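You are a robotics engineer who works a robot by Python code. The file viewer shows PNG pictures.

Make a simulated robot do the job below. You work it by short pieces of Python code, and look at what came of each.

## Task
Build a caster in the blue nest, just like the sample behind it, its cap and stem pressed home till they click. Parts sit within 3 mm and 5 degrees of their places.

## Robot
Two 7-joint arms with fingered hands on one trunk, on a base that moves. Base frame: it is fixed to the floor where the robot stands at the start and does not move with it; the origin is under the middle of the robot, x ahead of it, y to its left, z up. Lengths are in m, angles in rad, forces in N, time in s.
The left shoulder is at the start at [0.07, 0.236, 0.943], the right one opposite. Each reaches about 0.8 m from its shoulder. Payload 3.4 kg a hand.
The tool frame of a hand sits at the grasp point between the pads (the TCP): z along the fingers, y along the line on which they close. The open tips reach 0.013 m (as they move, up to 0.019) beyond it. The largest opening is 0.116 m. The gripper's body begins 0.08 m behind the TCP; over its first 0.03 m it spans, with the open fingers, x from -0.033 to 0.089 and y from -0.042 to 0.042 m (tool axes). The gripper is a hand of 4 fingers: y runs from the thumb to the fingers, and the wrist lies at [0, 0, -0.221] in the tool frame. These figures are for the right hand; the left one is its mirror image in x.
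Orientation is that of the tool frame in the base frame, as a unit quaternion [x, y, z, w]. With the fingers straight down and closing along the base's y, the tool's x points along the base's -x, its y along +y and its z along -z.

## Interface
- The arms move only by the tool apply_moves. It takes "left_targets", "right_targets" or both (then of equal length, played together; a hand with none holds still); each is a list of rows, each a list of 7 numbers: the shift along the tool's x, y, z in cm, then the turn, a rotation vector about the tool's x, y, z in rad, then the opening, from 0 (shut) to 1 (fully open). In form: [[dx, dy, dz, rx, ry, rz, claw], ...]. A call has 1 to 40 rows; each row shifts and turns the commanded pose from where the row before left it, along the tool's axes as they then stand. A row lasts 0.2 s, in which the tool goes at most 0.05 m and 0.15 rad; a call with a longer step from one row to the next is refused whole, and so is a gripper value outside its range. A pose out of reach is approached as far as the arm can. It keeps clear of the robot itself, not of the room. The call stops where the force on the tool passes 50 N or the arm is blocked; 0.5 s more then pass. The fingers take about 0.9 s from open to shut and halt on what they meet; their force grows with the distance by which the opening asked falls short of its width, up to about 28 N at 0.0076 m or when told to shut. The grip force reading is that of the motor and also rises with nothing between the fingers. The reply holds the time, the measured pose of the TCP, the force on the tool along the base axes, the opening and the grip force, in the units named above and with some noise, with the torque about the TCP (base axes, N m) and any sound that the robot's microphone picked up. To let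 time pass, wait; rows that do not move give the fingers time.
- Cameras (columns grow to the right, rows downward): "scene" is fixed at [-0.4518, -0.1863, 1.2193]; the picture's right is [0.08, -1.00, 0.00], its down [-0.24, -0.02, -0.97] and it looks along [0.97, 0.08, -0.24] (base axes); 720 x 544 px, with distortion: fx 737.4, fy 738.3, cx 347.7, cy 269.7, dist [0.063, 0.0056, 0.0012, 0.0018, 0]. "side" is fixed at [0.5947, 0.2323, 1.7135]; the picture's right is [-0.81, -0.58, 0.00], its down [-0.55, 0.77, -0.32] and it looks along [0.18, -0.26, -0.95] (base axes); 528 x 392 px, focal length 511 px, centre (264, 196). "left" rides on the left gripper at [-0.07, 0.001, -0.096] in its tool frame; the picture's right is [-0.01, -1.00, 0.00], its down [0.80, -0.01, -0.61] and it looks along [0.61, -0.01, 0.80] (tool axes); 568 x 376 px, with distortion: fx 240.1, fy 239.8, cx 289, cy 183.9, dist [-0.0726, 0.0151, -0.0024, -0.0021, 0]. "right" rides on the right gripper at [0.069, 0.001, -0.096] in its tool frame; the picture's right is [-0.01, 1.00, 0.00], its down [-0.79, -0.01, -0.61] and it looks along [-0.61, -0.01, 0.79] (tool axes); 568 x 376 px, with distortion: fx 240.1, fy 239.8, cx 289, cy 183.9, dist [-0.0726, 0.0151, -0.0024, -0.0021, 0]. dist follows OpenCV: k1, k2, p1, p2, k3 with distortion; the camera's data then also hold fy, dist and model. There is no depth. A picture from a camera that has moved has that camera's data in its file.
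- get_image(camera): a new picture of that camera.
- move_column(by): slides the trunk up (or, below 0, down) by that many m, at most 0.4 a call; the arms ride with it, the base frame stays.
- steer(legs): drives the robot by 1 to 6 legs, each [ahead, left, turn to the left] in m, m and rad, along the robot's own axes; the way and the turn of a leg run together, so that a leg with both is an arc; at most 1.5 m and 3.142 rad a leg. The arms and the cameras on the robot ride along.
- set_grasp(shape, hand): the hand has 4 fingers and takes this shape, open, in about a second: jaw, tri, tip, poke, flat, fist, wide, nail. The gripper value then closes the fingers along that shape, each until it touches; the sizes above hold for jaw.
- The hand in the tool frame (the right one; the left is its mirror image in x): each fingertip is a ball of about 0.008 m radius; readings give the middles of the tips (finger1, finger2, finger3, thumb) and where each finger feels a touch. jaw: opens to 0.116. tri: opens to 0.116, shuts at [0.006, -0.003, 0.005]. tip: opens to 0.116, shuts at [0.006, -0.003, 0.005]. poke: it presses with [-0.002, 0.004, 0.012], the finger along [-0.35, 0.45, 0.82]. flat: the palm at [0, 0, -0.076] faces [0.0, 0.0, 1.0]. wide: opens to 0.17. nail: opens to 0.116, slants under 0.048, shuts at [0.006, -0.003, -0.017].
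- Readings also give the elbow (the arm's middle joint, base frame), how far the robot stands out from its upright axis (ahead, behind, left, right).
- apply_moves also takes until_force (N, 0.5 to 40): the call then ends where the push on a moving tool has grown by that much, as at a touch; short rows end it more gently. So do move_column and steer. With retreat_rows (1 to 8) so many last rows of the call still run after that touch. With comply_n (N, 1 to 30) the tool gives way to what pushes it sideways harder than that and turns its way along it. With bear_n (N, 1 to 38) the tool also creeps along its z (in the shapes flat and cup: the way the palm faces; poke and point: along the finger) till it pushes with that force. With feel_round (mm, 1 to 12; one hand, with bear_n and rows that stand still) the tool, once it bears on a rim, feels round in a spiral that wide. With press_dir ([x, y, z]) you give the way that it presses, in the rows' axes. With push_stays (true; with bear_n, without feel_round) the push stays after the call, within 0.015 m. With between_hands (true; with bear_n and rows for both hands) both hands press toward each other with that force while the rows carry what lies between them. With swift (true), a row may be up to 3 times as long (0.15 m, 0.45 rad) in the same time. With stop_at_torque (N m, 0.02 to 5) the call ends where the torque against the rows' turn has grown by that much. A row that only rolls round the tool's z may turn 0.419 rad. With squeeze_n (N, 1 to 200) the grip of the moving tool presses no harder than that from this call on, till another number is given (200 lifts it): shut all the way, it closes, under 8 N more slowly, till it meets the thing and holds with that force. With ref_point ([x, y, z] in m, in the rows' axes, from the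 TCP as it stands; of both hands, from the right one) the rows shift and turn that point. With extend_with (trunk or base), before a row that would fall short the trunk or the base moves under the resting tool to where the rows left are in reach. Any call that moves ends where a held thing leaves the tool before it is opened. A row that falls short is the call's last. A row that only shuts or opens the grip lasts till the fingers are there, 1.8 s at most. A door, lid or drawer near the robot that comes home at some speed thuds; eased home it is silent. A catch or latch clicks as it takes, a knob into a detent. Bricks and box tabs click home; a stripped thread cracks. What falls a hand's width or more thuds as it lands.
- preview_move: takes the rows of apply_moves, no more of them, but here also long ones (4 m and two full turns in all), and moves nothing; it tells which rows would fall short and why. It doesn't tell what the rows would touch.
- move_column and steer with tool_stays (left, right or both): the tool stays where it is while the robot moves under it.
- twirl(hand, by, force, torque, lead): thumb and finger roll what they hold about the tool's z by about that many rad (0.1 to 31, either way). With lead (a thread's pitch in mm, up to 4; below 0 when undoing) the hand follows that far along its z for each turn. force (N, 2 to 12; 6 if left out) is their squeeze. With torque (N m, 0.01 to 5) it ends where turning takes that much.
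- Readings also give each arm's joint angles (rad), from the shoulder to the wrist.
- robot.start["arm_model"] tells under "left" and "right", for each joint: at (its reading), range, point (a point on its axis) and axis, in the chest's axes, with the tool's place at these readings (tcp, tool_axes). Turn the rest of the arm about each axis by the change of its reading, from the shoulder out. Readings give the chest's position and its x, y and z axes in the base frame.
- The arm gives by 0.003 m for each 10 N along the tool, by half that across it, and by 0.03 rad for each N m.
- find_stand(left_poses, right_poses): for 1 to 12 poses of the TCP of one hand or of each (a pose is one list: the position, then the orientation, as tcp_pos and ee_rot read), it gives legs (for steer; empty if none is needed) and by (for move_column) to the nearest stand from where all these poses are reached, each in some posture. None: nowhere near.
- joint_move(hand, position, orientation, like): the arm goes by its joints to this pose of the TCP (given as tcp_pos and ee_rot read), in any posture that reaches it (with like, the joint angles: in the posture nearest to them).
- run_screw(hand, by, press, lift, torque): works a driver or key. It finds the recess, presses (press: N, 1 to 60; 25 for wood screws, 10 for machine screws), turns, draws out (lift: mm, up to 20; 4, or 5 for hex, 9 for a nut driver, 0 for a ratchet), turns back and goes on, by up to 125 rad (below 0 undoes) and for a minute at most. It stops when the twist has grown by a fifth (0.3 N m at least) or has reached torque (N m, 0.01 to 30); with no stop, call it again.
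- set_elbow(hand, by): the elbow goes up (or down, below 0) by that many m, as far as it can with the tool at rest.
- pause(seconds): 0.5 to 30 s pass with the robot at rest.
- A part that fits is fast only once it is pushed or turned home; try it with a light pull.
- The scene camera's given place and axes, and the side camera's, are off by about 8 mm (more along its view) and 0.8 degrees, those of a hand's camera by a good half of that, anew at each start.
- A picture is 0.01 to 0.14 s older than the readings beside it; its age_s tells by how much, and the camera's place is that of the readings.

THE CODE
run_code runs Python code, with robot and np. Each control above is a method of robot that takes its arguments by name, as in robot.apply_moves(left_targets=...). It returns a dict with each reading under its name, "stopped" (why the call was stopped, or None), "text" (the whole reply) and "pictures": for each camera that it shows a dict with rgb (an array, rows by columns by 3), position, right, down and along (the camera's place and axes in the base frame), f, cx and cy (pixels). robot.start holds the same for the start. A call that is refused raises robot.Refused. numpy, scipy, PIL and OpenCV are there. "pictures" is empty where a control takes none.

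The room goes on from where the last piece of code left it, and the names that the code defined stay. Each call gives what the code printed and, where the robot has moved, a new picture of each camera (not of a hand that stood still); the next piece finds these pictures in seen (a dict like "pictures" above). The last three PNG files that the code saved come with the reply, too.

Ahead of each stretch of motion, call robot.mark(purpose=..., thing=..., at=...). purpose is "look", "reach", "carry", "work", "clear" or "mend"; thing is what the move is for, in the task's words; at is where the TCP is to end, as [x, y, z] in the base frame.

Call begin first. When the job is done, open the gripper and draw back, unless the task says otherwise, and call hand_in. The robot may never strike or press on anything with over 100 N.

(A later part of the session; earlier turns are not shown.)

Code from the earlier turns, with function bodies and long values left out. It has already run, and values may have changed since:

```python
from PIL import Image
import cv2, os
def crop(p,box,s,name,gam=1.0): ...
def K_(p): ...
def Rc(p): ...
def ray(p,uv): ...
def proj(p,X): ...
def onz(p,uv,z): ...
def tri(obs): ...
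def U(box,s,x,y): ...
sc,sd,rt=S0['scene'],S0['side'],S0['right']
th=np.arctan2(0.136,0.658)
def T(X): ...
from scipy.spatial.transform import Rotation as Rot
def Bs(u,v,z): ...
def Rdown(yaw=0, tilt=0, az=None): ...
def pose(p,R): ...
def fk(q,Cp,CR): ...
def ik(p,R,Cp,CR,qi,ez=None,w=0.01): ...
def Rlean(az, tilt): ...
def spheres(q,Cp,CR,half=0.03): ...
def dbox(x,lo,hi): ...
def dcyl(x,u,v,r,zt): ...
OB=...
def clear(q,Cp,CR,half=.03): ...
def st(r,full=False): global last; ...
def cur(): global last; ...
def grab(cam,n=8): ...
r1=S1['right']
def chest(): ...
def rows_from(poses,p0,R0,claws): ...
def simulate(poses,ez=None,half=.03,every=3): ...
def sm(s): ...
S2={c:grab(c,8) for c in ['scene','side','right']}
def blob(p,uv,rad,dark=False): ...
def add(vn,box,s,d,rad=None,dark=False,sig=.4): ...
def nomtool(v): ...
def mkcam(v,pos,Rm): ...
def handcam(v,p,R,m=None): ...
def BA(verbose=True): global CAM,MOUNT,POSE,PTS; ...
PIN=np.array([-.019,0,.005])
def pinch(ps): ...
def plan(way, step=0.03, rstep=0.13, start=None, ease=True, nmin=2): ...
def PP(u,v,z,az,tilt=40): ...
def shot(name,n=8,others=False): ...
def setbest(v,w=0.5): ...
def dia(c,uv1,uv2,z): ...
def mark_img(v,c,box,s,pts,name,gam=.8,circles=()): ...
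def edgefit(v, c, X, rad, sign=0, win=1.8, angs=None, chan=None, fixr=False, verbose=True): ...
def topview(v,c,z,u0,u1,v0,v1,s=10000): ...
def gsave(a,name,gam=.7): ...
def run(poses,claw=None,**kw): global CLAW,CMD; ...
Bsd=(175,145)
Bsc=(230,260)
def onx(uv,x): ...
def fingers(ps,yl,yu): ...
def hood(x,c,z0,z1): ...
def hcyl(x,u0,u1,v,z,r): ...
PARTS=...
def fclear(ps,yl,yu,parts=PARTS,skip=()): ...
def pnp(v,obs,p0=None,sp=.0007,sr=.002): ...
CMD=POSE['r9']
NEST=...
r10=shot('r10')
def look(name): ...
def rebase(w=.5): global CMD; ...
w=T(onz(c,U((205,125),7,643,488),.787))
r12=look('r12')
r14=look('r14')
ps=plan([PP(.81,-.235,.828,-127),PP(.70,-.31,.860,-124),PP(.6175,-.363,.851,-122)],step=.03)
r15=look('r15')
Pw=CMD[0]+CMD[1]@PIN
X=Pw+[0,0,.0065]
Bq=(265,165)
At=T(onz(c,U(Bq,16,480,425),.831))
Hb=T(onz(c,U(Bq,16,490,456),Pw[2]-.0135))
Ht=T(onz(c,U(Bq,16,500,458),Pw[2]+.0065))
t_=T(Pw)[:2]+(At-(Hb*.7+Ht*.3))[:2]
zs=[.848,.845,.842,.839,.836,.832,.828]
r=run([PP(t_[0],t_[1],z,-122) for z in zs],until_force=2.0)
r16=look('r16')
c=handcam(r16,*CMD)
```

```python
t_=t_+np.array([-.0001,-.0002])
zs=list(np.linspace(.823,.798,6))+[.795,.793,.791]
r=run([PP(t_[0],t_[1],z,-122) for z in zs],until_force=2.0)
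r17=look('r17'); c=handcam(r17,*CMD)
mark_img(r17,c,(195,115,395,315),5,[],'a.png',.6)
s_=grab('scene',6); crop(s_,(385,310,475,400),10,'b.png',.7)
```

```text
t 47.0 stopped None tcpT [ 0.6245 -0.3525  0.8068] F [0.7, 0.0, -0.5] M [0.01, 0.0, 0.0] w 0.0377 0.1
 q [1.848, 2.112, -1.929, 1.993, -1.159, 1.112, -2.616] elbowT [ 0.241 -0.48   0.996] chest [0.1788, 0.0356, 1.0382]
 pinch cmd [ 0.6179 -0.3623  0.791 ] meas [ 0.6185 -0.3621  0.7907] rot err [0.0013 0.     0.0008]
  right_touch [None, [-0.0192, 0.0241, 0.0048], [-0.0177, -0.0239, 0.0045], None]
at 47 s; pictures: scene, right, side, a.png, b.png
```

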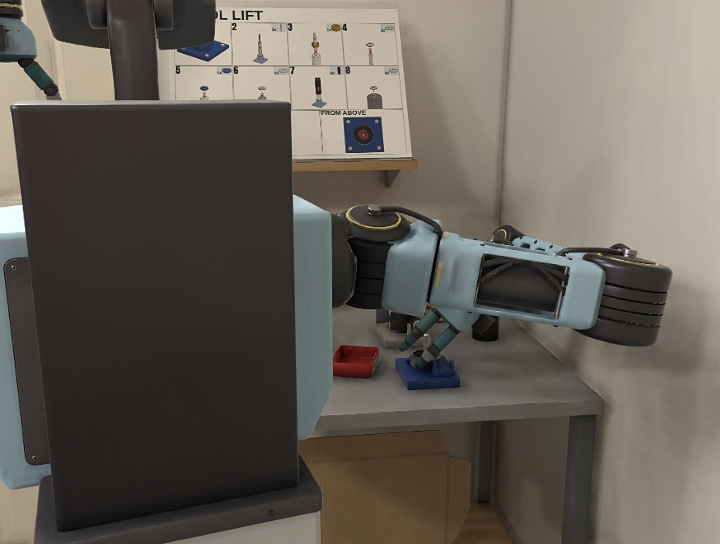

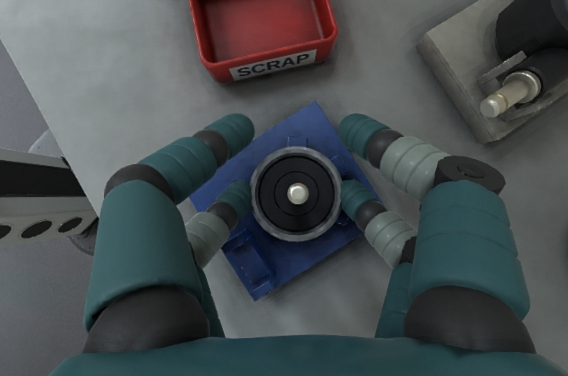

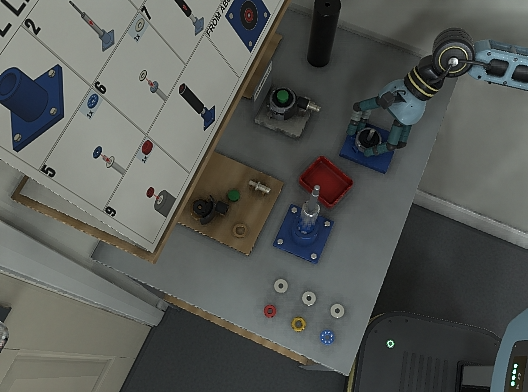

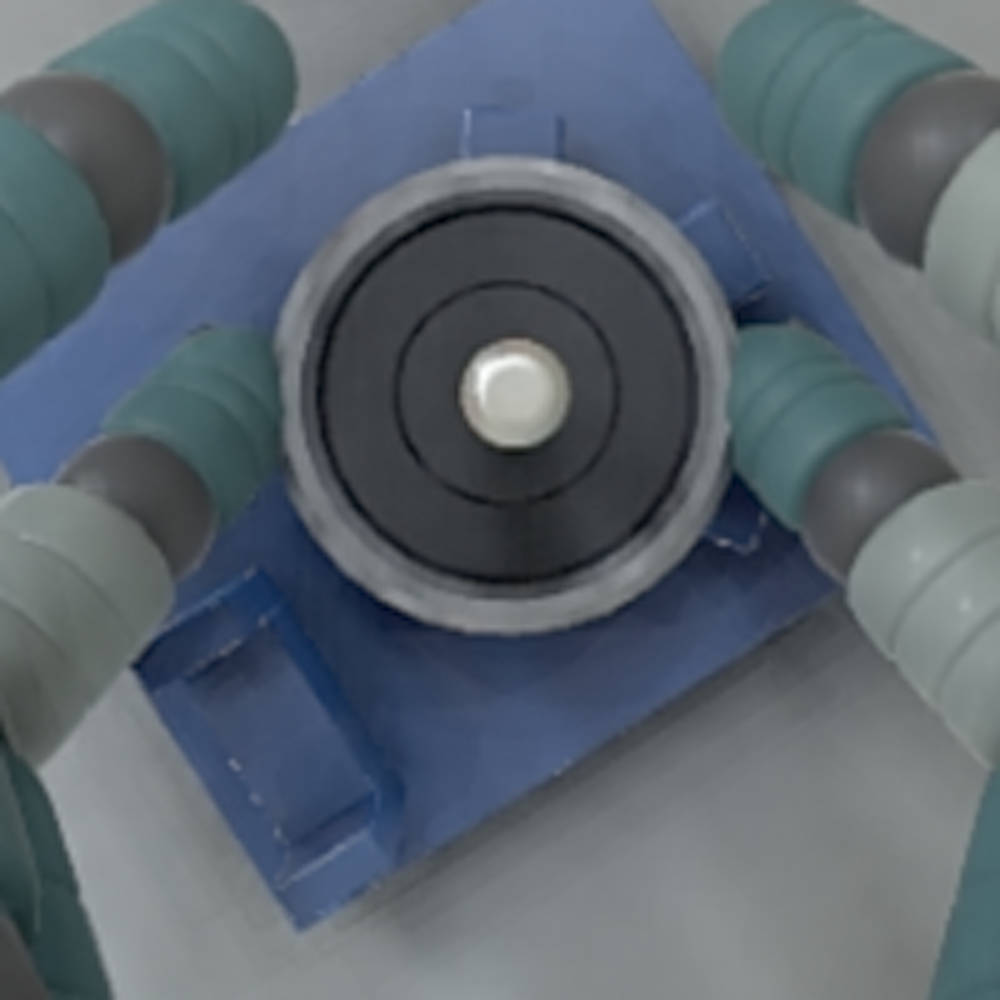

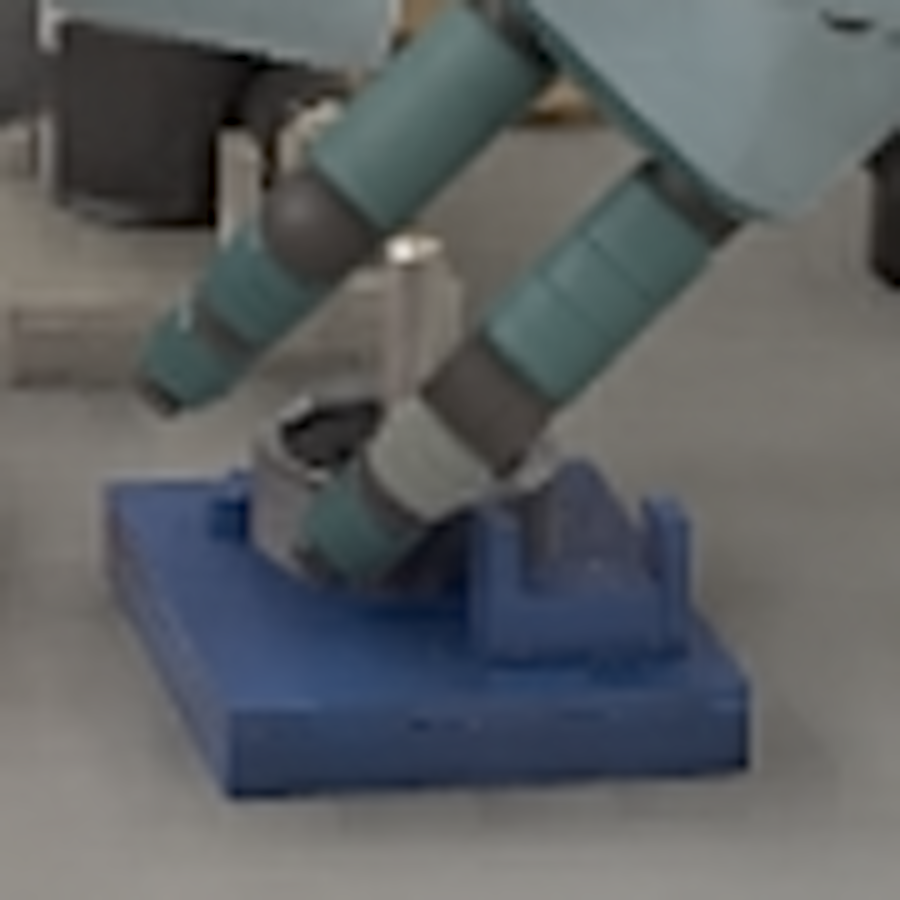

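```python
crop(r14,(60,75,220,235),7,'a.png',.5)
crop(r12,(15,150,155,310),7,'b.png',.5)
crop(S2['scene'],(360,140,440,200),12,'c.png',.7)
crop(r1,(0,260,400,350),3,'d.png',.7)
A=np.array(Image.open('c.png')); B_=np.array(Image.open('d.png'))
M=np.zeros((A.shape[0]+B_.shape[0],1200,3),np.uint8); M[:A.shape[0],:A.shape[1]]=A; M[A.shape[0]:,:B_.shape[1]]=B_; Image.fromarray(M).save('c.png'); os.remove('d.png')
```

```text
at 47 s; pictures: a.png, b.png, c.png
```

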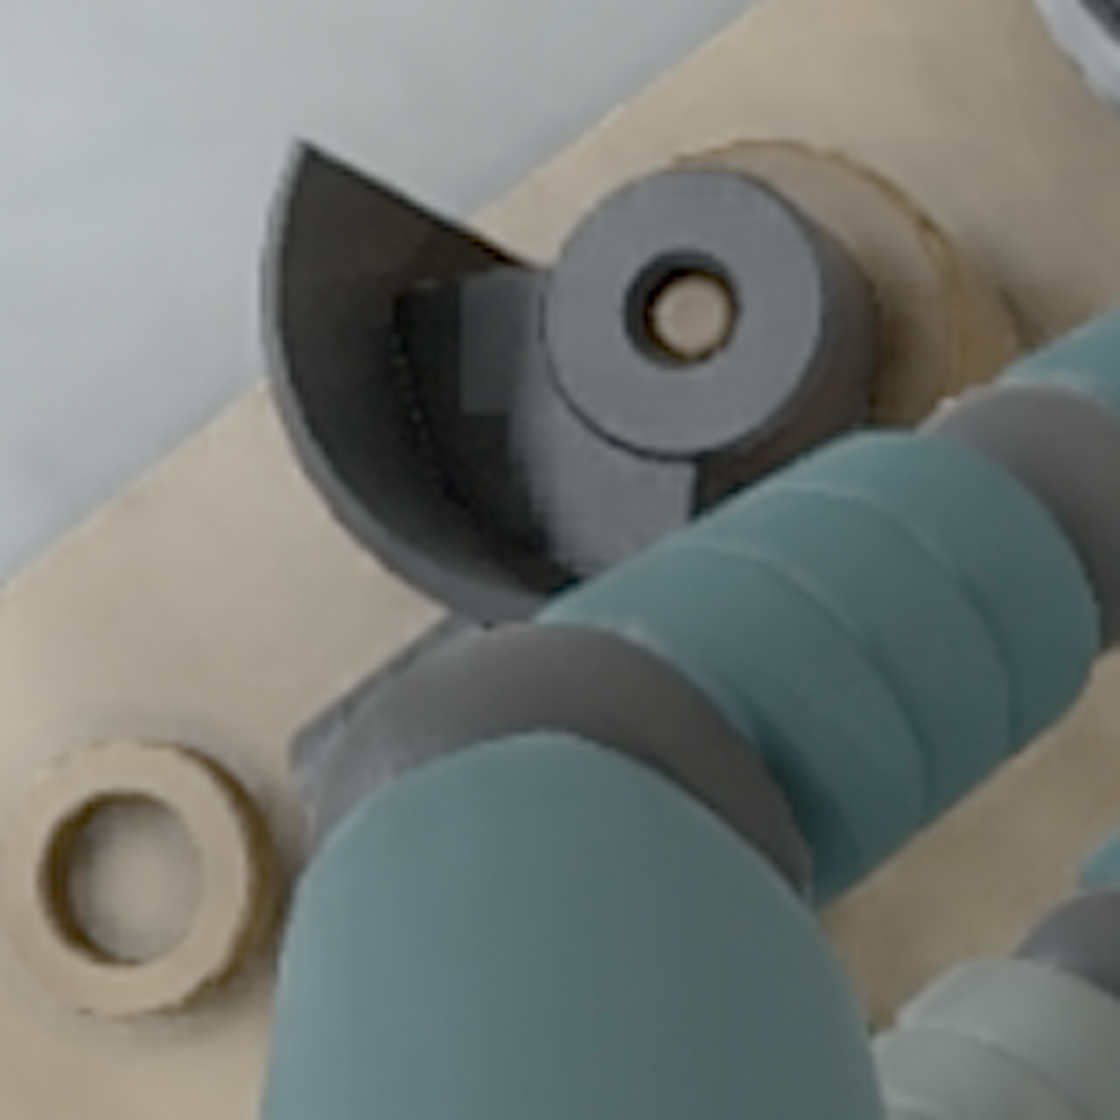

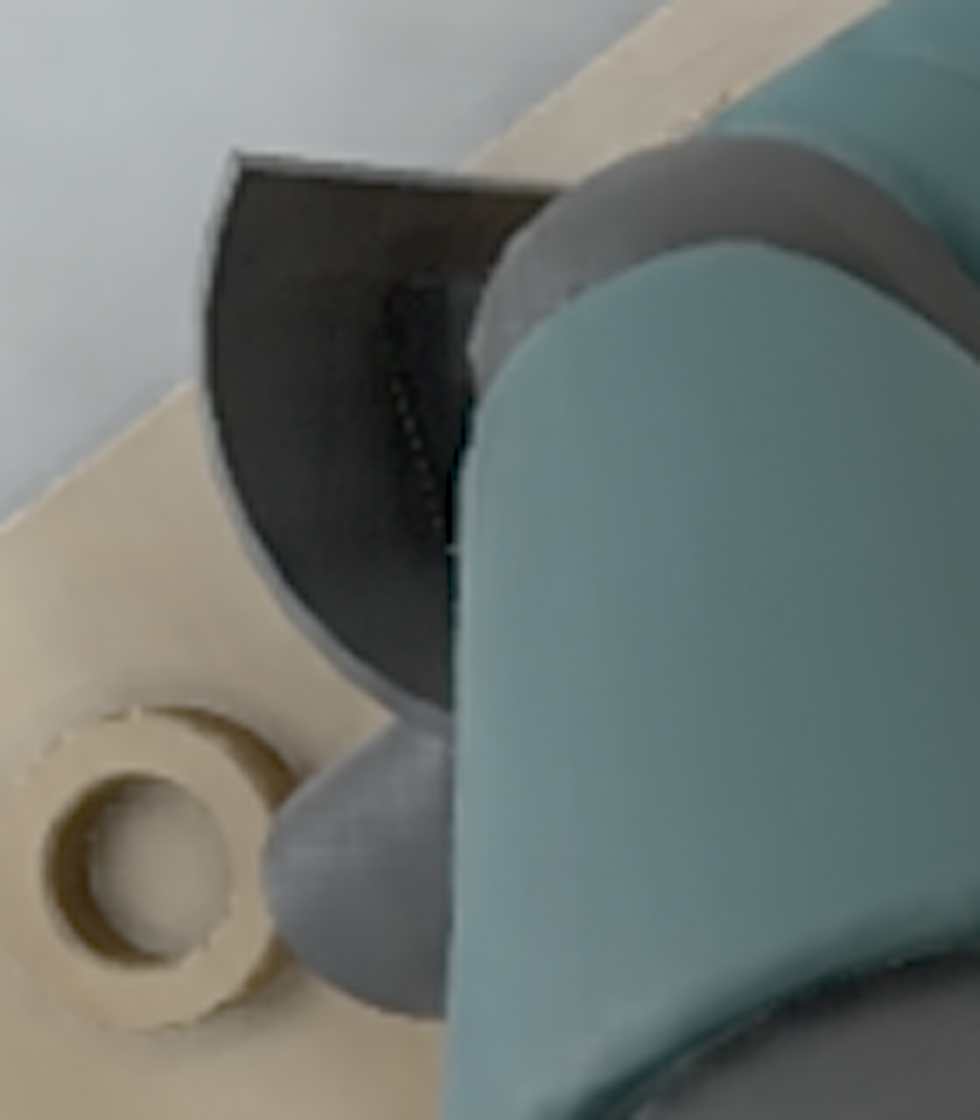

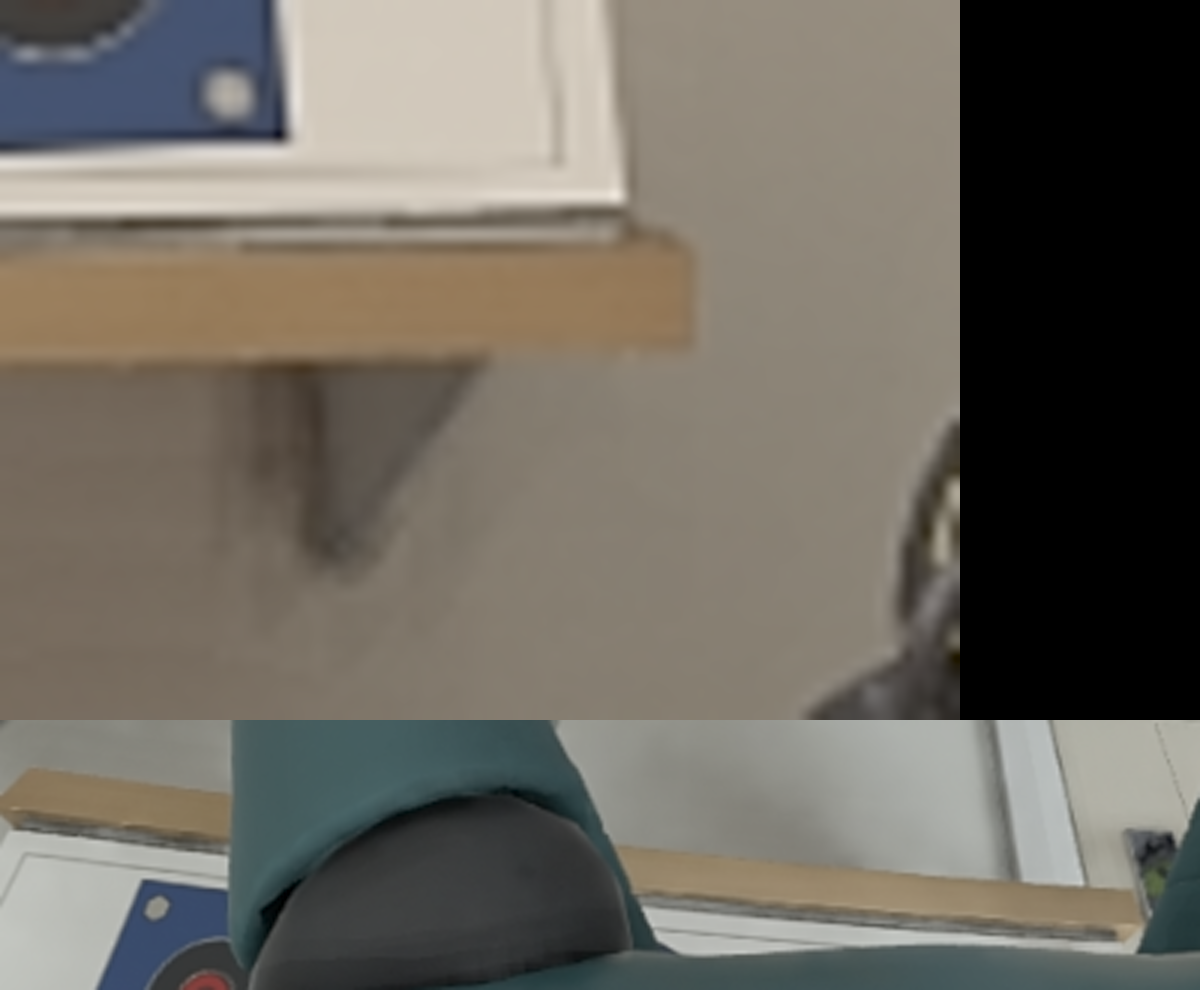

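```python
csc=CAM['sc'];cr1=CAM['r1'];cs=CAM['sd']
print('shelf bottom right',*(lambda a:(T(a[0]),a[1]))(tri([(csc,U((360,140),12,692,348)),(cr1,U((0,260),3,28,49))])))
print('shelf top right',*(lambda a:(T(a[0]),a[1]))(tri([(csc,U((360,140),12,692,248)),(cr1,U((0,260),3,-1,85))])))
print('shelf top left',*(lambda a:(T(a[0]),a[1]))(tri([(cs,U((0,0),2,312,524)),(cr1,U((0,260),3,1143,203))])))
def camof(v): 
    p,R=v['tcp']; pc,Rc_=v['cmd']; return handcam(v,(p+pc)/2,Rot.from_matrix([R,Rc_]).mean().as_matrix())
c14,c12,c10=camof(r14),camof(r12),camof(r10)
B14=(60,75);B12=(15,150)
for n,ob in dict(hub=[(c14,U(B14,7,683,308)),(c10,U((20,0),3,377,393)),(cs,U(Bsd,10,250,622))],
  peg=[(c14,U(B14,7,692,316)),(c10,U((20,0),3,383,397)),(cs,U(Bsd,10,250,622))],
  hoodL=[(c14,U(B14,7,302,142)),(c12,U(B12,7,236,151)),(c10,U((20,0),3,165,370)),(cs,U(Bsd,10,245,755)),(csc,U(Bsc,10,188,540))],
  ring=[(c14,U(B14,7,122,879)),(c12,U(B12,7,138,870)),(CAM['r3'],U((265,150),16,472,458))]).items():
    X,e=tri(ob); print(n,T(X),e)
gsave(np.hstack([topview(r14,c14,.796,.80,.89,-.145,-.06,7000),topview(r14,c14,.805,.80,.89,-.145,-.06,7000)]),'a.png',.5)
gsave(np.hstack([topview(sd,cs,.79,.80,.89,-.145,-.06,7000),topview(sd,cs,.805,.80,.89,-.145,-.06,7000)]),'b.png',.5)
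```

```text
shelf bottom right [ 0.8069 -0.3845  1.0754] [array([ 0.1, -0.2]), array([ 0.5, -0.3])]
shelf top right [ 0.8089 -0.3843  1.0892] [array([-0.1,  0.2]), array([-0.4,  0.2])]
shelf top left [0.8001 0.0512 1.0909] [array([-0.1, -0.4]), array([ 0.4, -0.2])]
hub [ 0.8574 -0.1006  0.7957] [array([-0.2,  2.1]), array([-0.6,  0.3]), array([-0.7,  0. ])]
peg [ 0.8574 -0.101   0.7946] [array([-0.1,  2. ]), array([-0.6, -0.1]), array([-0.6,  0. ])]
hoodL [ 0.8441 -0.0757  0.8061] [array([0.5, 0.9]), array([0.1, 3.4]), array([-0.8, -0.8]), array([-0.5, -0.3]), array([-0.7,  0.1])]
ring [ 0.773  -0.0953  0.7725] [array([0.5, 0.4]), array([0.3, 1.9]), array([ 0.2, -1.8])]
at 47 s; pictures: a.png, b.png
```

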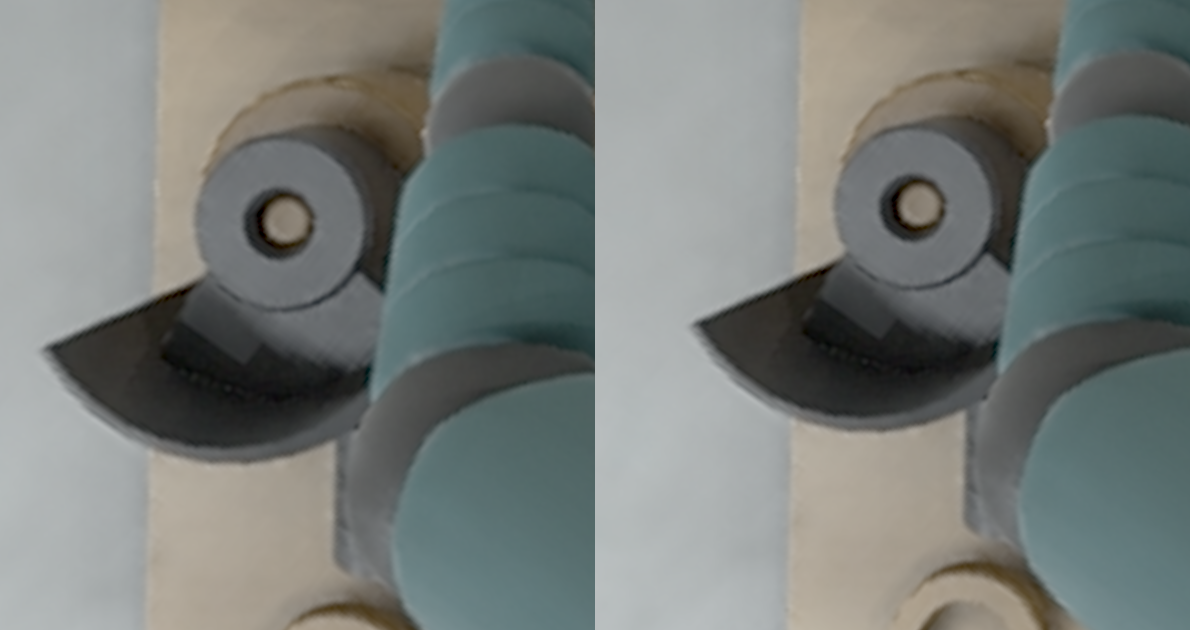

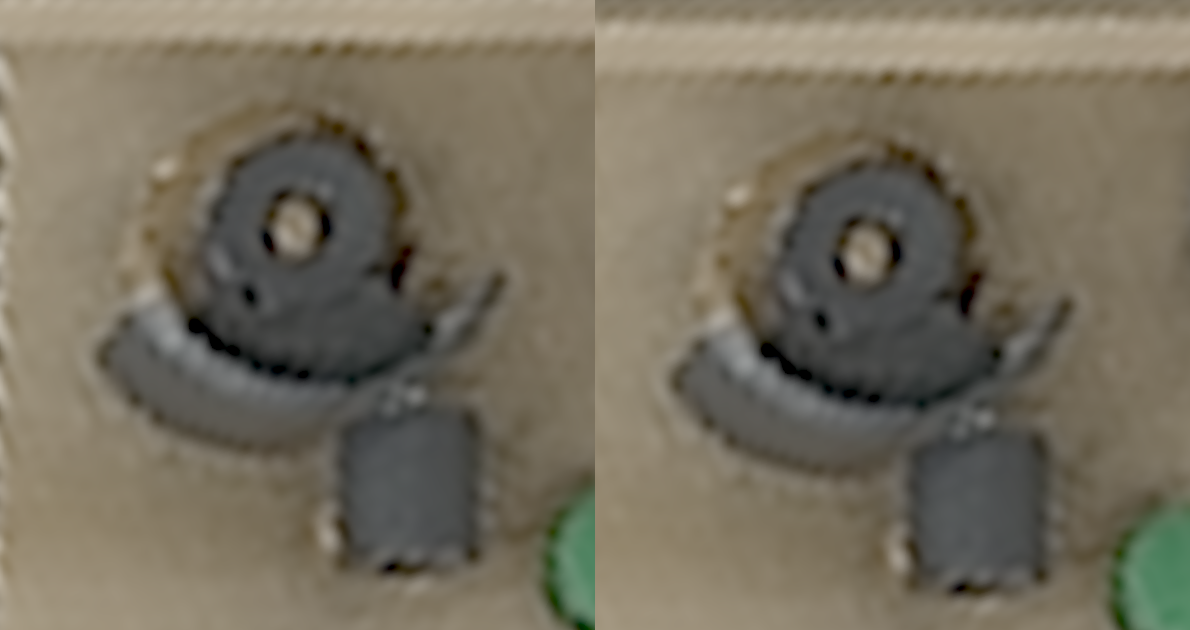

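```python
OB['shelf']=lambda x:dbox(x,(.80,-.39,1.074),(1.05,.05,1.5))
PARTS.pop('w1',None)
PARTS['hood']=lambda x:hood(x,np.array([.8575,-.101]),.766,.806)
PARTS['sample']=OB['sample']; PARTS['pole']=OB['pole']
def sim2(poses,yl,yu,parts,q=None,every=1,ez=None):
    Cp,CR=chest(); q=np.array(last['right_joint angles']) if q is None else q
    for i,ps_ in enumerate(poses):
        q,e,pts=ik(*ps_,Cp,CR,q,ez,w=0.02)
        if i%every==0 or i==len(poses)-1:
            print(i,np.round(pinch(ps_),3),np.round(q,1),round(e,4),'el',np.round(T(pts[3]),2),{k:(float(v[0]),v[1]) for k,v in clear(q,Cp,CR,yl).items() if v[0]<.04 and k not in('table','nest')},fclear(ps_,yl,yu,parts))
    return q
S_up=PP(.620,-.360,.85,-122)
app=plan([PP(.69,-.31,.862,-126),PP(.79,-.19,.842,-138),PP(.842,-.106,.819,-152,35)],start=S_up,step=.032)
q=sim2(app,.042,.042,PARTS,every=2)
dn=plan([PP(.8455,-.102,.800,-168,26),PP(.8455,-.102,.787,-176.5,22)],start=app[-1],step=.012)
q=sim2(dn,.042,.042,PARTS,q)
out=plan([PP(.8445,-.102,.799,-176.5,22),PP(.838,-.125,.802,-176.5,22),PP(.836,-.20,.803,-176.5,22),PP(.795,-.248,.813,-177,22),PP(.73,-.285,.842,-178,22),PP(.66,-.335,.862,-179,22),PP(.606,-.362,.85,-180,22)],start=dn[-1],step=.028)
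q=sim2(out,.031,.027,{k:PARTS[k] for k in('cap','w2','stem','sample','pole')},q)
```

```text
0 [ 0.635 -0.351  0.854] [ 1.9  2.  -1.8  2.  -1.1  1.2 -2.4] 0.0 el [ 0.26 -0.49  1.  ] {} {}
2 [ 0.674 -0.324  0.861] [ 1.9  1.9 -1.8  2.  -1.2  1.1 -2.3] 0.0 el [ 0.3  -0.49  1.01] {} {}
4 [ 0.716 -0.284  0.86 ] [ 1.9  1.7 -1.8  1.9 -1.2  1.  -2.1] 0.0 el [ 0.35 -0.49  1.03] {} {}
6 [ 0.758 -0.234  0.852] [ 1.8  1.5 -1.8  1.9 -1.4  0.9 -1.9] 0.0 el [ 0.4  -0.47  1.04] {} {}
8 [ 0.794 -0.184  0.841] [ 1.8  1.3 -1.9  1.8 -1.5  0.8 -1.6] 0.0 el [ 0.45 -0.45  1.05] {} {}
10 [ 0.823 -0.139  0.829] [ 1.8  1.1 -1.9  1.7 -1.7  0.8 -1.3] 0.0 el [ 0.49 -0.41  1.06] {'rod': (0.023, 'wrist'), 'shelf': (0.038, 'wrist')} {}
12 [ 0.842 -0.106  0.819] [ 1.8  0.9 -1.9  1.6 -1.7  0.8 -1.1] 0.0 el [ 0.53 -0.37  1.07] {'rod': (0.016, 'wrist'), 'shelf': (0.025, 'wrist')} {'hood': (14.3, (-0.019, -1))}
0 [ 0.843 -0.105  0.815] [ 1.8  0.8 -1.9  1.5 -1.7  0.9 -1. ] 0.0 el [ 0.53 -0.36  1.07] {'rod': (0.019, 'fore'), 'shelf': (0.021, 'wrist')} {'hood': (11.7, (-0.019, -1))}
1 [ 0.845 -0.103  0.809] [ 1.8  0.8 -1.9  1.5 -1.7  0.9 -0.9] 0.0 el [ 0.54 -0.34  1.07] {'rod': (0.013, 'fore'), 'shelf': (0.018, 'wrist')} {'hood': (8.9, (-0.019, -1))}
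2 [ 0.845 -0.102  0.801] [ 1.8  0.7 -1.9  1.4 -1.7  1.  -0.8] 0.0 el [ 0.55 -0.33  1.07] {'rod': (0.009, 'fore'), 'shelf': (0.017, 'wrist')} {'hood': (7.8, (-0.019, -1))}
3 [ 0.846 -0.102  0.793] [ 1.7  0.7 -1.9  1.3 -1.7  1.1 -0.7] 0.0 el [ 0.55 -0.32  1.07] {'rod': (0.005, 'fore'), 'shelf': (0.019, 'wrist')} {'hood': (6.7, (-0.019, -1)), 'sock': (12.8, (-0.019, 1))}
4 [ 0.846 -0.102  0.787] [ 1.7  0.6 -1.9  1.3 -1.7  1.1 -0.7] 0.0 el [ 0.56 -0.31  1.07] {'rod': (0.005, 'fore'), 'shelf': (0.023, 'wrist')} {'hood': (6.1, (-0.019, -1)), 'sock': (10.5, (-0.019, 1)), 'tray': (13.0, (-0.019, -1))}
0 [ 0.844 -0.102  0.799] [ 1.8  0.6 -1.9  1.3 -1.7  1.1 -0.7] 0.0 el [ 0.56 -0.31  1.07] {'rod': (0.005, 'fore'), 'shelf': (0.011, 'wrist')} {}
1 [ 0.839 -0.119  0.802] [ 1.8  0.7 -1.9  1.4 -1.7  1.1 -0.7] 0.0 el [ 0.55 -0.32  1.07] {'rod': (0.013, 'fore'), 'shelf': (0.009, 'wrist')} {}
2 [ 0.837 -0.14   0.802] [ 1.8  0.8 -1.9  1.4 -1.7  1.1 -0.7] 0.0 el [ 0.54 -0.34  1.07] {'rod': (0.027, 'fore'), 'shelf': (0.009, 'wrist')} {}
3 [ 0.837 -0.162  0.803] [ 1.8  0.8 -1.9  1.4 -1.7  1.1 -0.8] 0.0 el [ 0.53 -0.35  1.07] {'shelf': (0.009, 'wrist')} {}
4 [ 0.837 -0.186  0.803] [ 1.8  0.9 -1.9  1.4 -1.7  1.1 -0.8] 0.0 el [ 0.53 -0.37  1.07] {'shelf': (0.01, 'wrist')} {}
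5 [ 0.834 -0.209  0.804] [ 1.8  0.9 -2.   1.5 -1.7  1.1 -0.9] 0.0 el [ 0.52 -0.38  1.07] {'shelf': (0.01, 'wrist')} {}
6 [ 0.817 -0.23   0.807] [ 1.8  1.  -2.   1.6 -1.7  1.1 -0.9] 0.0 el [ 0.5  -0.4   1.07] {'shelf': (0.015, 'wrist'), 'sample': (0.038, 'knuckle')} {}
7 [ 0.795 -0.248  0.813] [ 1.9  1.1 -2.   1.7 -1.7  1.1 -0.9] 0.0 el [ 0.48 -0.42  1.07] {'shelf': (0.028, 'wrist'), 'sample': (0.03, 'knuckle')} {}
8 [ 0.774 -0.262  0.822] [ 1.9  1.2 -2.   1.8 -1.7  1.2 -0.9] 0.0 el [ 0.46 -0.44  1.06] {} {}
9 [ 0.751 -0.273  0.833] [ 1.9  1.3 -1.9  1.9 -1.7  1.2 -0.8] 0.0 el [ 0.44 -0.45  1.06] {} {}
10 [ 0.728 -0.286  0.843] [ 2.   1.4 -1.9  2.  -1.8  1.3 -0.9] 0.0 el [ 0.41 -0.47  1.05] {} {}
11 [ 0.708 -0.301  0.851] [ 2.   1.5 -1.9  2.  -1.8  1.3 -0.9] 0.0 el [ 0.39 -0.48  1.04] {} {}
12 [ 0.688 -0.316  0.857] [ 2.   1.6 -1.9  2.1 -1.8  1.4 -0.9] 0.0 el [ 0.37 -0.48  1.03] {} {}
13 [ 0.669 -0.329  0.861] [ 2.   1.7 -1.9  2.1 -1.8  1.4 -0.9] 0.0 el [ 0.35 -0.49  1.02] {} {}
14 [ 0.651 -0.34   0.862] [ 2.   1.8 -1.8  2.2 -1.8  1.5 -1. ] 0.0 el [ 0.33 -0.49  1.01] {} {}
15 [ 0.634 -0.349  0.859] [ 2.   1.9 -1.8  2.2 -1.8  1.5 -1. ] 0.0 el [ 0.31 -0.49  1.01] {} {}
16 [ 0.619 -0.356  0.855] [ 2.   2.  -1.8  2.3 -1.8  1.5 -1. ] 0.0 el [ 0.29 -0.49  1.  ] {} {}
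17 [ 0.606 -0.362  0.85 ] [ 2.   2.  -1.8  2.3 -1.8  1.5 -1.1] 0.0 el [ 0.27 -0.49  0.99] {} {}
at 47 s; pictures: none, as the robot has not moved
```

```python
def PP(u,v,z,az,tilt=40,roll=0):
    R=Rlean(az,tilt)
    if roll:
        a=th+np.radians(az); R=Rot.from_rotvec(-np.radians(roll)*np.array([np.cos(a),np.sin(a),0])).as_matrix()@R
    return (Bs(u,v,z)-R@PIN,R)
app=plan([PP(.69,-.31,.862,-126),PP(.79,-.19,.842,-138,38,3),PP(.843,-.105,.819,-156,33,8)],start=S_up,step=.032)
q=sim2(app,.042,.042,PARTS,every=2)
dn=plan([PP(.8455,-.102,.800,-170,26,10),PP(.8455,-.102,.786,-175,23,10)],start=app[-1],step=.012)
q=sim2(dn,.042,.042,PARTS,q)
out=plan([PP(.8445,-.102,.797,-175,23,10),PP(.837,-.125,.799,-175,23,10),PP(.835,-.195,.80,-175,23,10),PP(.79,-.238,.815,-176,23,10),PP(.73,-.28,.842,-177,23,10),PP(.66,-.335,.862,-178,23,10),PP(.606,-.362,.85,-178.5,23,10)],start=dn[-1],step=.028)
q=sim2(out,.031,.027,{k:PARTS[k] for k in('cap','w2','stem','sample','pole')},q)
print(fclear(PP(.606,-.3625,.795,-178.5,23,10),.031,.027,NEST))
```

```text
0 [ 0.634 -0.352  0.854] [ 1.9  2.  -1.8  2.  -1.1  1.2 -2.5] 0.0 el [ 0.26 -0.49  1.  ] {} {}
2 [ 0.669 -0.327  0.861] [ 1.9  1.9 -1.8  2.  -1.2  1.2 -2.3] 0.0 el [ 0.3  -0.49  1.01] {} {}
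4 [ 0.709 -0.292  0.861] [ 1.9  1.7 -1.8  1.9 -1.2  1.  -2.2] 0.0 el [ 0.34 -0.49  1.03] {} {}
6 [ 0.748 -0.247  0.854] [ 1.8  1.5 -1.8  1.9 -1.3  0.9 -2. ] 0.0 el [ 0.39 -0.48  1.04] {} {}
8 [ 0.784 -0.199  0.844] [ 1.8  1.3 -1.9  1.8 -1.4  0.8 -1.7] 0.0 el [ 0.44 -0.45  1.05] {} {}
10 [ 0.814 -0.155  0.834] [ 1.8  1.1 -1.9  1.7 -1.5  0.8 -1.4] 0.0 el [ 0.48 -0.42  1.06] {'shelf': (0.034, 'wrist')} {}
12 [ 0.835 -0.119  0.823] [ 1.8  1.  -1.9  1.6 -1.5  0.8 -1.2] 0.0 el [ 0.52 -0.38  1.07] {'rod': (0.033, 'wrist'), 'shelf': (0.022, 'wrist')} {}
13 [ 0.843 -0.105  0.819] [ 1.8  0.9 -1.9  1.5 -1.6  0.8 -1.1] 0.0 el [ 0.53 -0.37  1.07] {'rod': (0.034, 'wrist'), 'shelf': (0.019, 'wrist')} {'hood': (13.0, (-0.019, 1))}
0 [ 0.844 -0.104  0.813] [ 1.8  0.8 -1.9  1.5 -1.6  0.8 -1. ] 0.0 el [ 0.53 -0.36  1.07] {'rod': (0.036, 'fore'), 'shelf': (0.019, 'wrist')} {'hood': (10.1, (-0.019, 1))}
1 [ 0.845 -0.102  0.804] [ 1.8  0.8 -1.9  1.4 -1.6  0.9 -0.9] 0.0 el [ 0.54 -0.35  1.07] {'rod': (0.033, 'fore'), 'shelf': (0.021, 'wrist')} {'hood': (8.0, (-0.019, -1))}
2 [ 0.846 -0.102  0.794] [ 1.7  0.8 -1.9  1.4 -1.6  0.9 -0.8] 0.0 el [ 0.54 -0.34  1.07] {'rod': (0.031, 'fore'), 'shelf': (0.026, 'wrist')} {'hood': (6.1, (-0.019, -1)), 'sock': (12.2, (-0.019, 1)), 'hub': (13.6, (-0.019, 1)), 'tray': (12.8, (-0.019, 1))}
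3 [ 0.846 -0.102  0.786] [ 1.7  0.7 -2.   1.3 -1.5  0.9 -0.8] 0.0 el [ 0.55 -0.33  1.06] {'rod': (0.029, 'fore'), 'shelf': (0.032, 'wrist')} {'hood': (5.7, (-0.019, -1)), 'sock': (11.9, (-0.019, 1)), 'hub': (14.2, (-0.019, 1)), 'cap': (13.7, (-0.019, 1)), 'tray': (4.7, (-0.019, 1))}
0 [ 0.844 -0.103  0.797] [ 1.8  0.8 -1.9  1.4 -1.5  0.9 -0.8] 0.0 el [ 0.54 -0.34  1.07] {'rod': (0.029, 'fore'), 'shelf': (0.02, 'wrist')} {}
1 [ 0.838 -0.12   0.799] [ 1.8  0.8 -2.   1.4 -1.5  1.  -0.8] 0.0 el [ 0.54 -0.35  1.07] {'rod': (0.039, 'fore'), 'shelf': (0.02, 'wrist')} {}
2 [ 0.836 -0.14   0.799] [ 1.8  0.9 -2.   1.4 -1.5  1.  -0.8] 0.0 el [ 0.53 -0.36  1.07] {'shelf': (0.02, 'wrist')} {}
3 [ 0.836 -0.163  0.8  ] [ 1.8  0.9 -2.   1.4 -1.5  1.  -0.9] 0.0 el [ 0.52 -0.38  1.07] {'shelf': (0.021, 'wrist')} {}
4 [ 0.835 -0.186  0.8  ] [ 1.8  1.  -2.   1.4 -1.5  1.  -0.9] 0.0 el [ 0.51 -0.39  1.06] {'shelf': (0.022, 'wrist')} {}
5 [ 0.83  -0.206  0.802] [ 1.8  1.  -2.   1.5 -1.5  1.  -1. ] 0.0 el [ 0.5  -0.4   1.06] {'shelf': (0.022, 'wrist')} {}
6 [ 0.81  -0.224  0.808] [ 1.8  1.1 -2.   1.6 -1.5  1.  -1. ] 0.0 el [ 0.48 -0.42  1.06] {'shelf': (0.027, 'wrist'), 'sample': (0.035, 'knuckle')} {'stem': (14.1, (-0.019, -1))}
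7 [ 0.787 -0.24   0.816] [ 1.9  1.2 -2.   1.7 -1.6  1.  -0.9] 0.0 el [ 0.46 -0.44  1.06] {'shelf': (0.039, 'wrist'), 'sample': (0.033, 'knuckle')} {}
8 [ 0.767 -0.255  0.825] [ 1.9  1.3 -1.9  1.8 -1.6  1.1 -0.9] 0.0 el [ 0.44 -0.45  1.06] {} {}
9 [ 0.746 -0.269  0.836] [ 1.9  1.4 -1.9  1.9 -1.6  1.1 -0.9] 0.0 el [ 0.41 -0.47  1.05] {} {}
10 [ 0.725 -0.284  0.844] [ 2.   1.5 -1.9  1.9 -1.6  1.2 -1. ] 0.0 el [ 0.39 -0.48  1.04] {} {}
11 [ 0.705 -0.3    0.852] [ 2.   1.6 -1.9  2.  -1.6  1.2 -1. ] 0.0 el [ 0.37 -0.48  1.03] {} {}
12 [ 0.686 -0.316  0.858] [ 2.   1.7 -1.9  2.1 -1.6  1.3 -1. ] 0.0 el [ 0.35 -0.49  1.02] {} {}
13 [ 0.668 -0.33   0.862] [ 2.   1.8 -1.8  2.1 -1.6  1.3 -1.1] 0.0 el [ 0.32 -0.49  1.02] {} {}
14 [ 0.65  -0.341  0.862] [ 2.   1.9 -1.8  2.1 -1.6  1.4 -1.1] 0.0 el [ 0.3  -0.49  1.01] {} {}
15 [ 0.634 -0.35   0.859] [ 2.   2.  -1.8  2.2 -1.6  1.4 -1.1] 0.0 el [ 0.29 -0.49  1.  ] {} {}
16 [ 0.619 -0.357  0.855] [ 2.   2.  -1.8  2.2 -1.6  1.4 -1.2] 0.0 el [ 0.27 -0.49  0.99] {} {}
17 [ 0.606 -0.362  0.85 ] [ 2.   2.1 -1.8  2.3 -1.6  1.4 -1.2] 0.0 el [ 0.25 -0.48  0.99] {} {}
{'cheekR': (8.8, (-0.019, 1)), 'posts': (12.1, (0.019, 1)), 'top': (5.6, (-0.019, 1))}
at 47 s; pictures: none, as the robot has not moved
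```

```python
robot.mark(purpose='clear',thing='first wheel',at=[float(x) for x in S_up[0]])
ps=[CMD,CMD]+[PP(t_[0],t_[1],z,-122) for z in (.794,.805,.822,.84)]+[S_up]
r=run(ps,[.42,.51,.51,.51,.51,.59,.59]); rebase(.3)
r18=look('r18')
robot.mark(purpose='reach',thing='body',at=[float(x) for x in dn[-1][0]])
r=run(app); rebase(.4)
r19=look('r19'); c=handcam(r19,*CMD)
gsave(topview(r19,c,.806,.795,.895,-.155,-.05,9000),'a.png',.5)
s_=grab('scene',6); crop(s_,(365,290,475,400),9,'b.png',.7)
crop(r18,(194,100,404,300),5,'c.png',.6)
```

```text
t 51.5 stopped None tcpT [ 0.6258 -0.3502  0.865 ] F [-0.2, -0.4, 1.1] M [0.0, 0.0, 0.01] w 0.0683 0.1
 q [1.869, 2.1, -1.758, 2.019, -1.131, 1.255, -2.499] elbowT [ 0.248 -0.485  1.002] chest [0.1789, 0.0357, 1.0378]
 pinch cmd [ 0.62 -0.36  0.85] meas [ 0.6197 -0.3598  0.849 ] rot err [-0.0018  0.001  -0.0004]
t 54.8 stopped None tcpT [ 0.8561 -0.1012  0.8353] F [-0.1, 0.5, 0.3] M [0.03, 0.0, 0.0] w 0.0685 0.0
 q [1.766, 0.901, -1.908, 1.52, -1.562, 0.817, -1.093] elbowT [ 0.525 -0.371  1.073] chest [0.1798, 0.0379, 1.0429]
 pinch cmd [ 0.843 -0.105  0.819] meas [ 0.8432 -0.1047  0.821 ] rot err [-0.0003  0.0046  0.0004]
at 55 s; pictures: scene, right, side, a.png, b.png, c.png
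```

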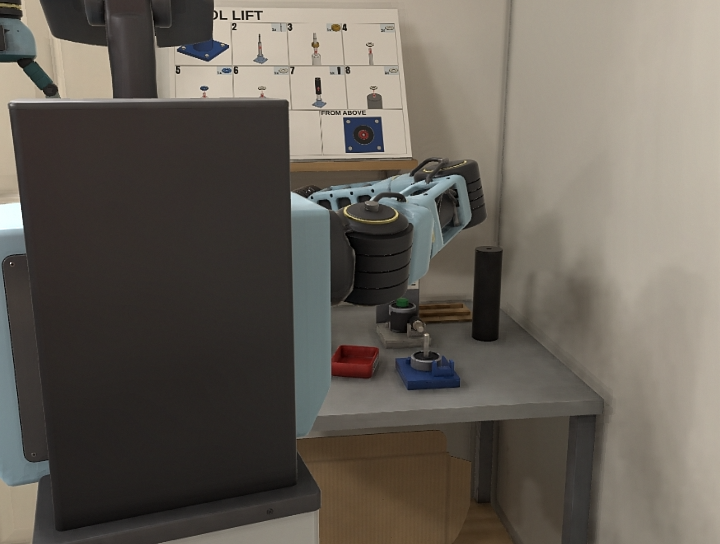

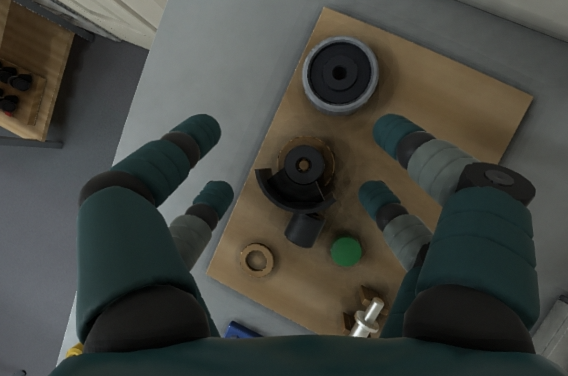

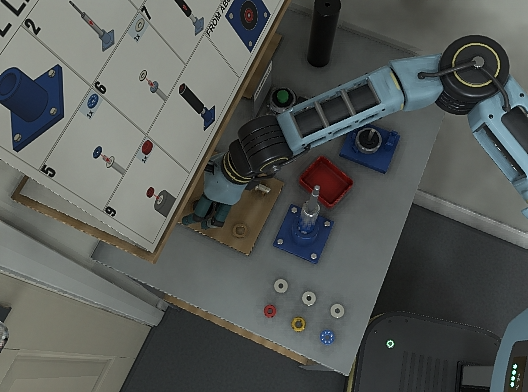

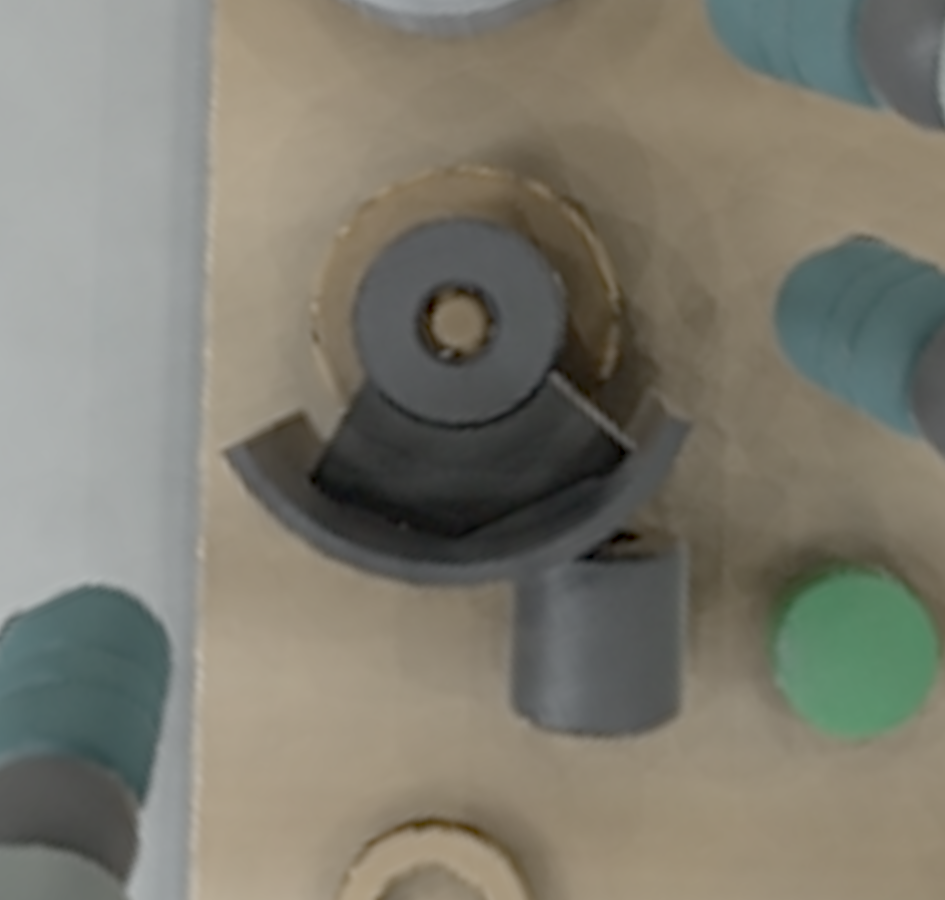

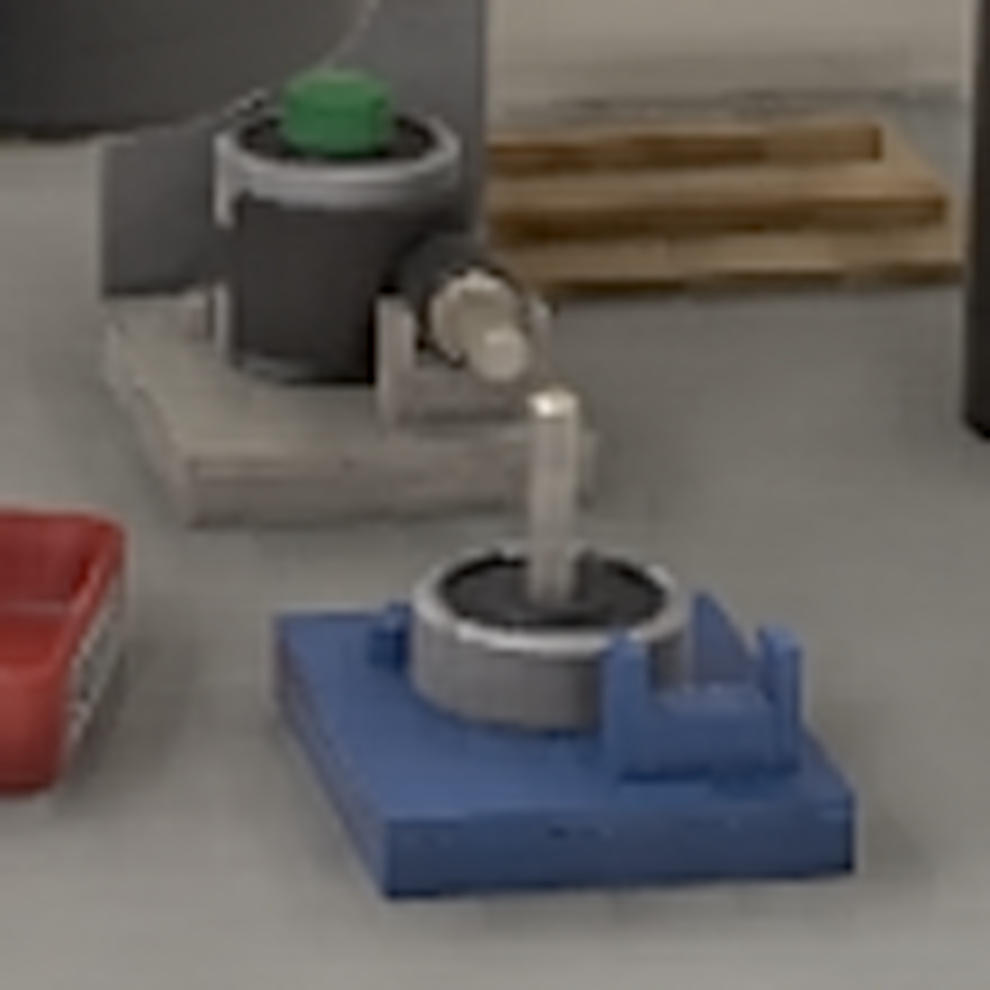

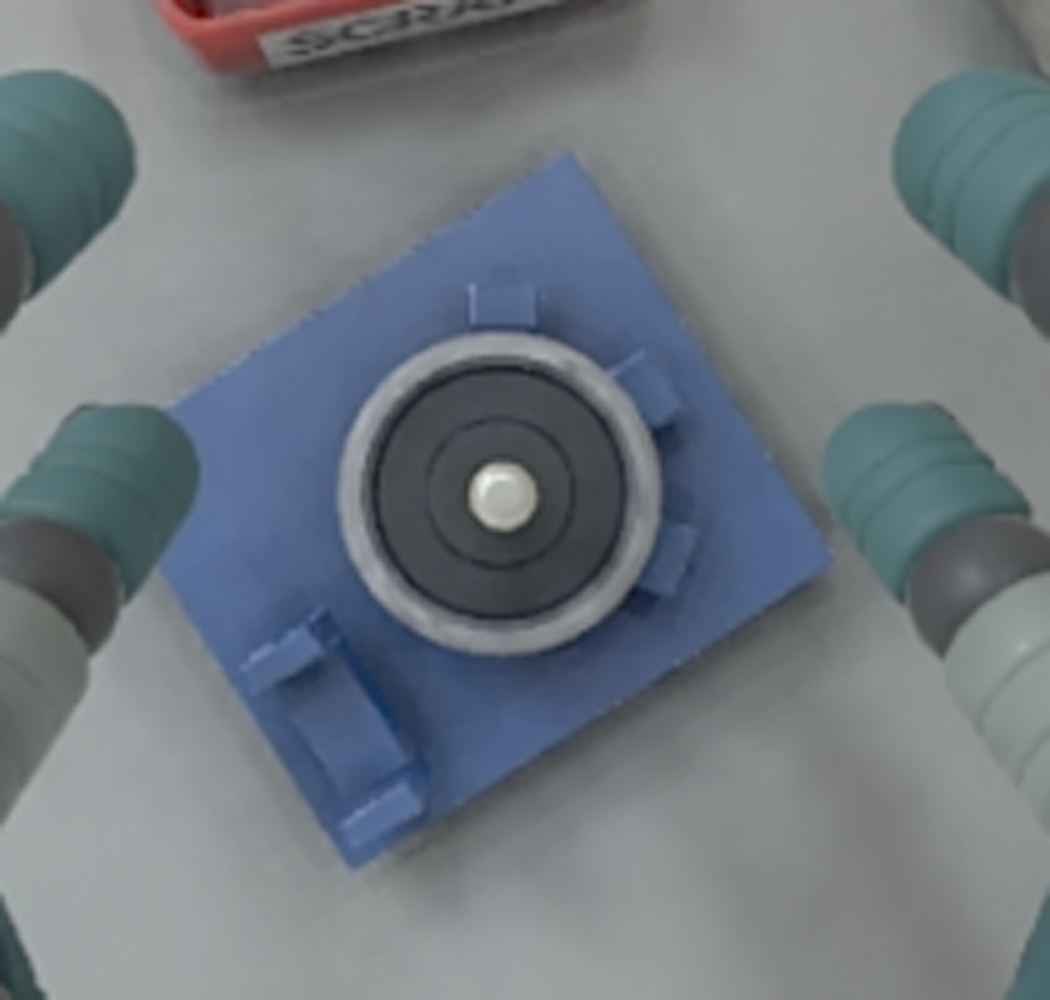

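```python
dn=plan([PP(.845,-.1015,.802,-170,26,10),PP(.8452,-.1008,.786,-175.5,23,10)],step=.011)
r=run(dn); rebase(.4)
r20=look('r20'); c=handcam(r20,*CMD)
def tipsW(r=None):
    r=r or last; return [CMD[0]+CMD[1]@np.array(t) for t in r['right_fingertips']]
print([T(t) for t in tipsW()])
gsave(topview(r20,c,.806,.795,.895,-.155,-.05,9000),'a.png',.5)
crop(r20,(185,90,405,270),6,'b.png',.5)
s_=grab('scene',6); crop(s_,(280,140,400,220),9,'c.png',.7)
```

```text
t 56.3 stopped None tcpT [ 0.8614 -0.1018  0.7984] F [-0.7, 0.0, 0.2] M [-0.02, 0.01, 0.04] w 0.0685 0.0
 q [1.726, 0.756, -1.939, 1.375, -1.574, 0.927, -0.754] elbowT [ 0.547 -0.334  1.066] chest [0.1798, 0.0378, 1.0429]
 pinch cmd [ 0.8452 -0.1008  0.786 ] meas [ 0.8458 -0.1009  0.7866] rot err [0.0024 0.0014 0.0023]
[array([ 0.8832, -0.1419,  0.7941]), array([ 0.8484, -0.1422,  0.7788]), array([ 0.8419, -0.0596,  0.7934]), array([ 0.8778, -0.0605,  0.8085])]
at 56 s; pictures: scene, right, side, a.png, b.png, c.png
```

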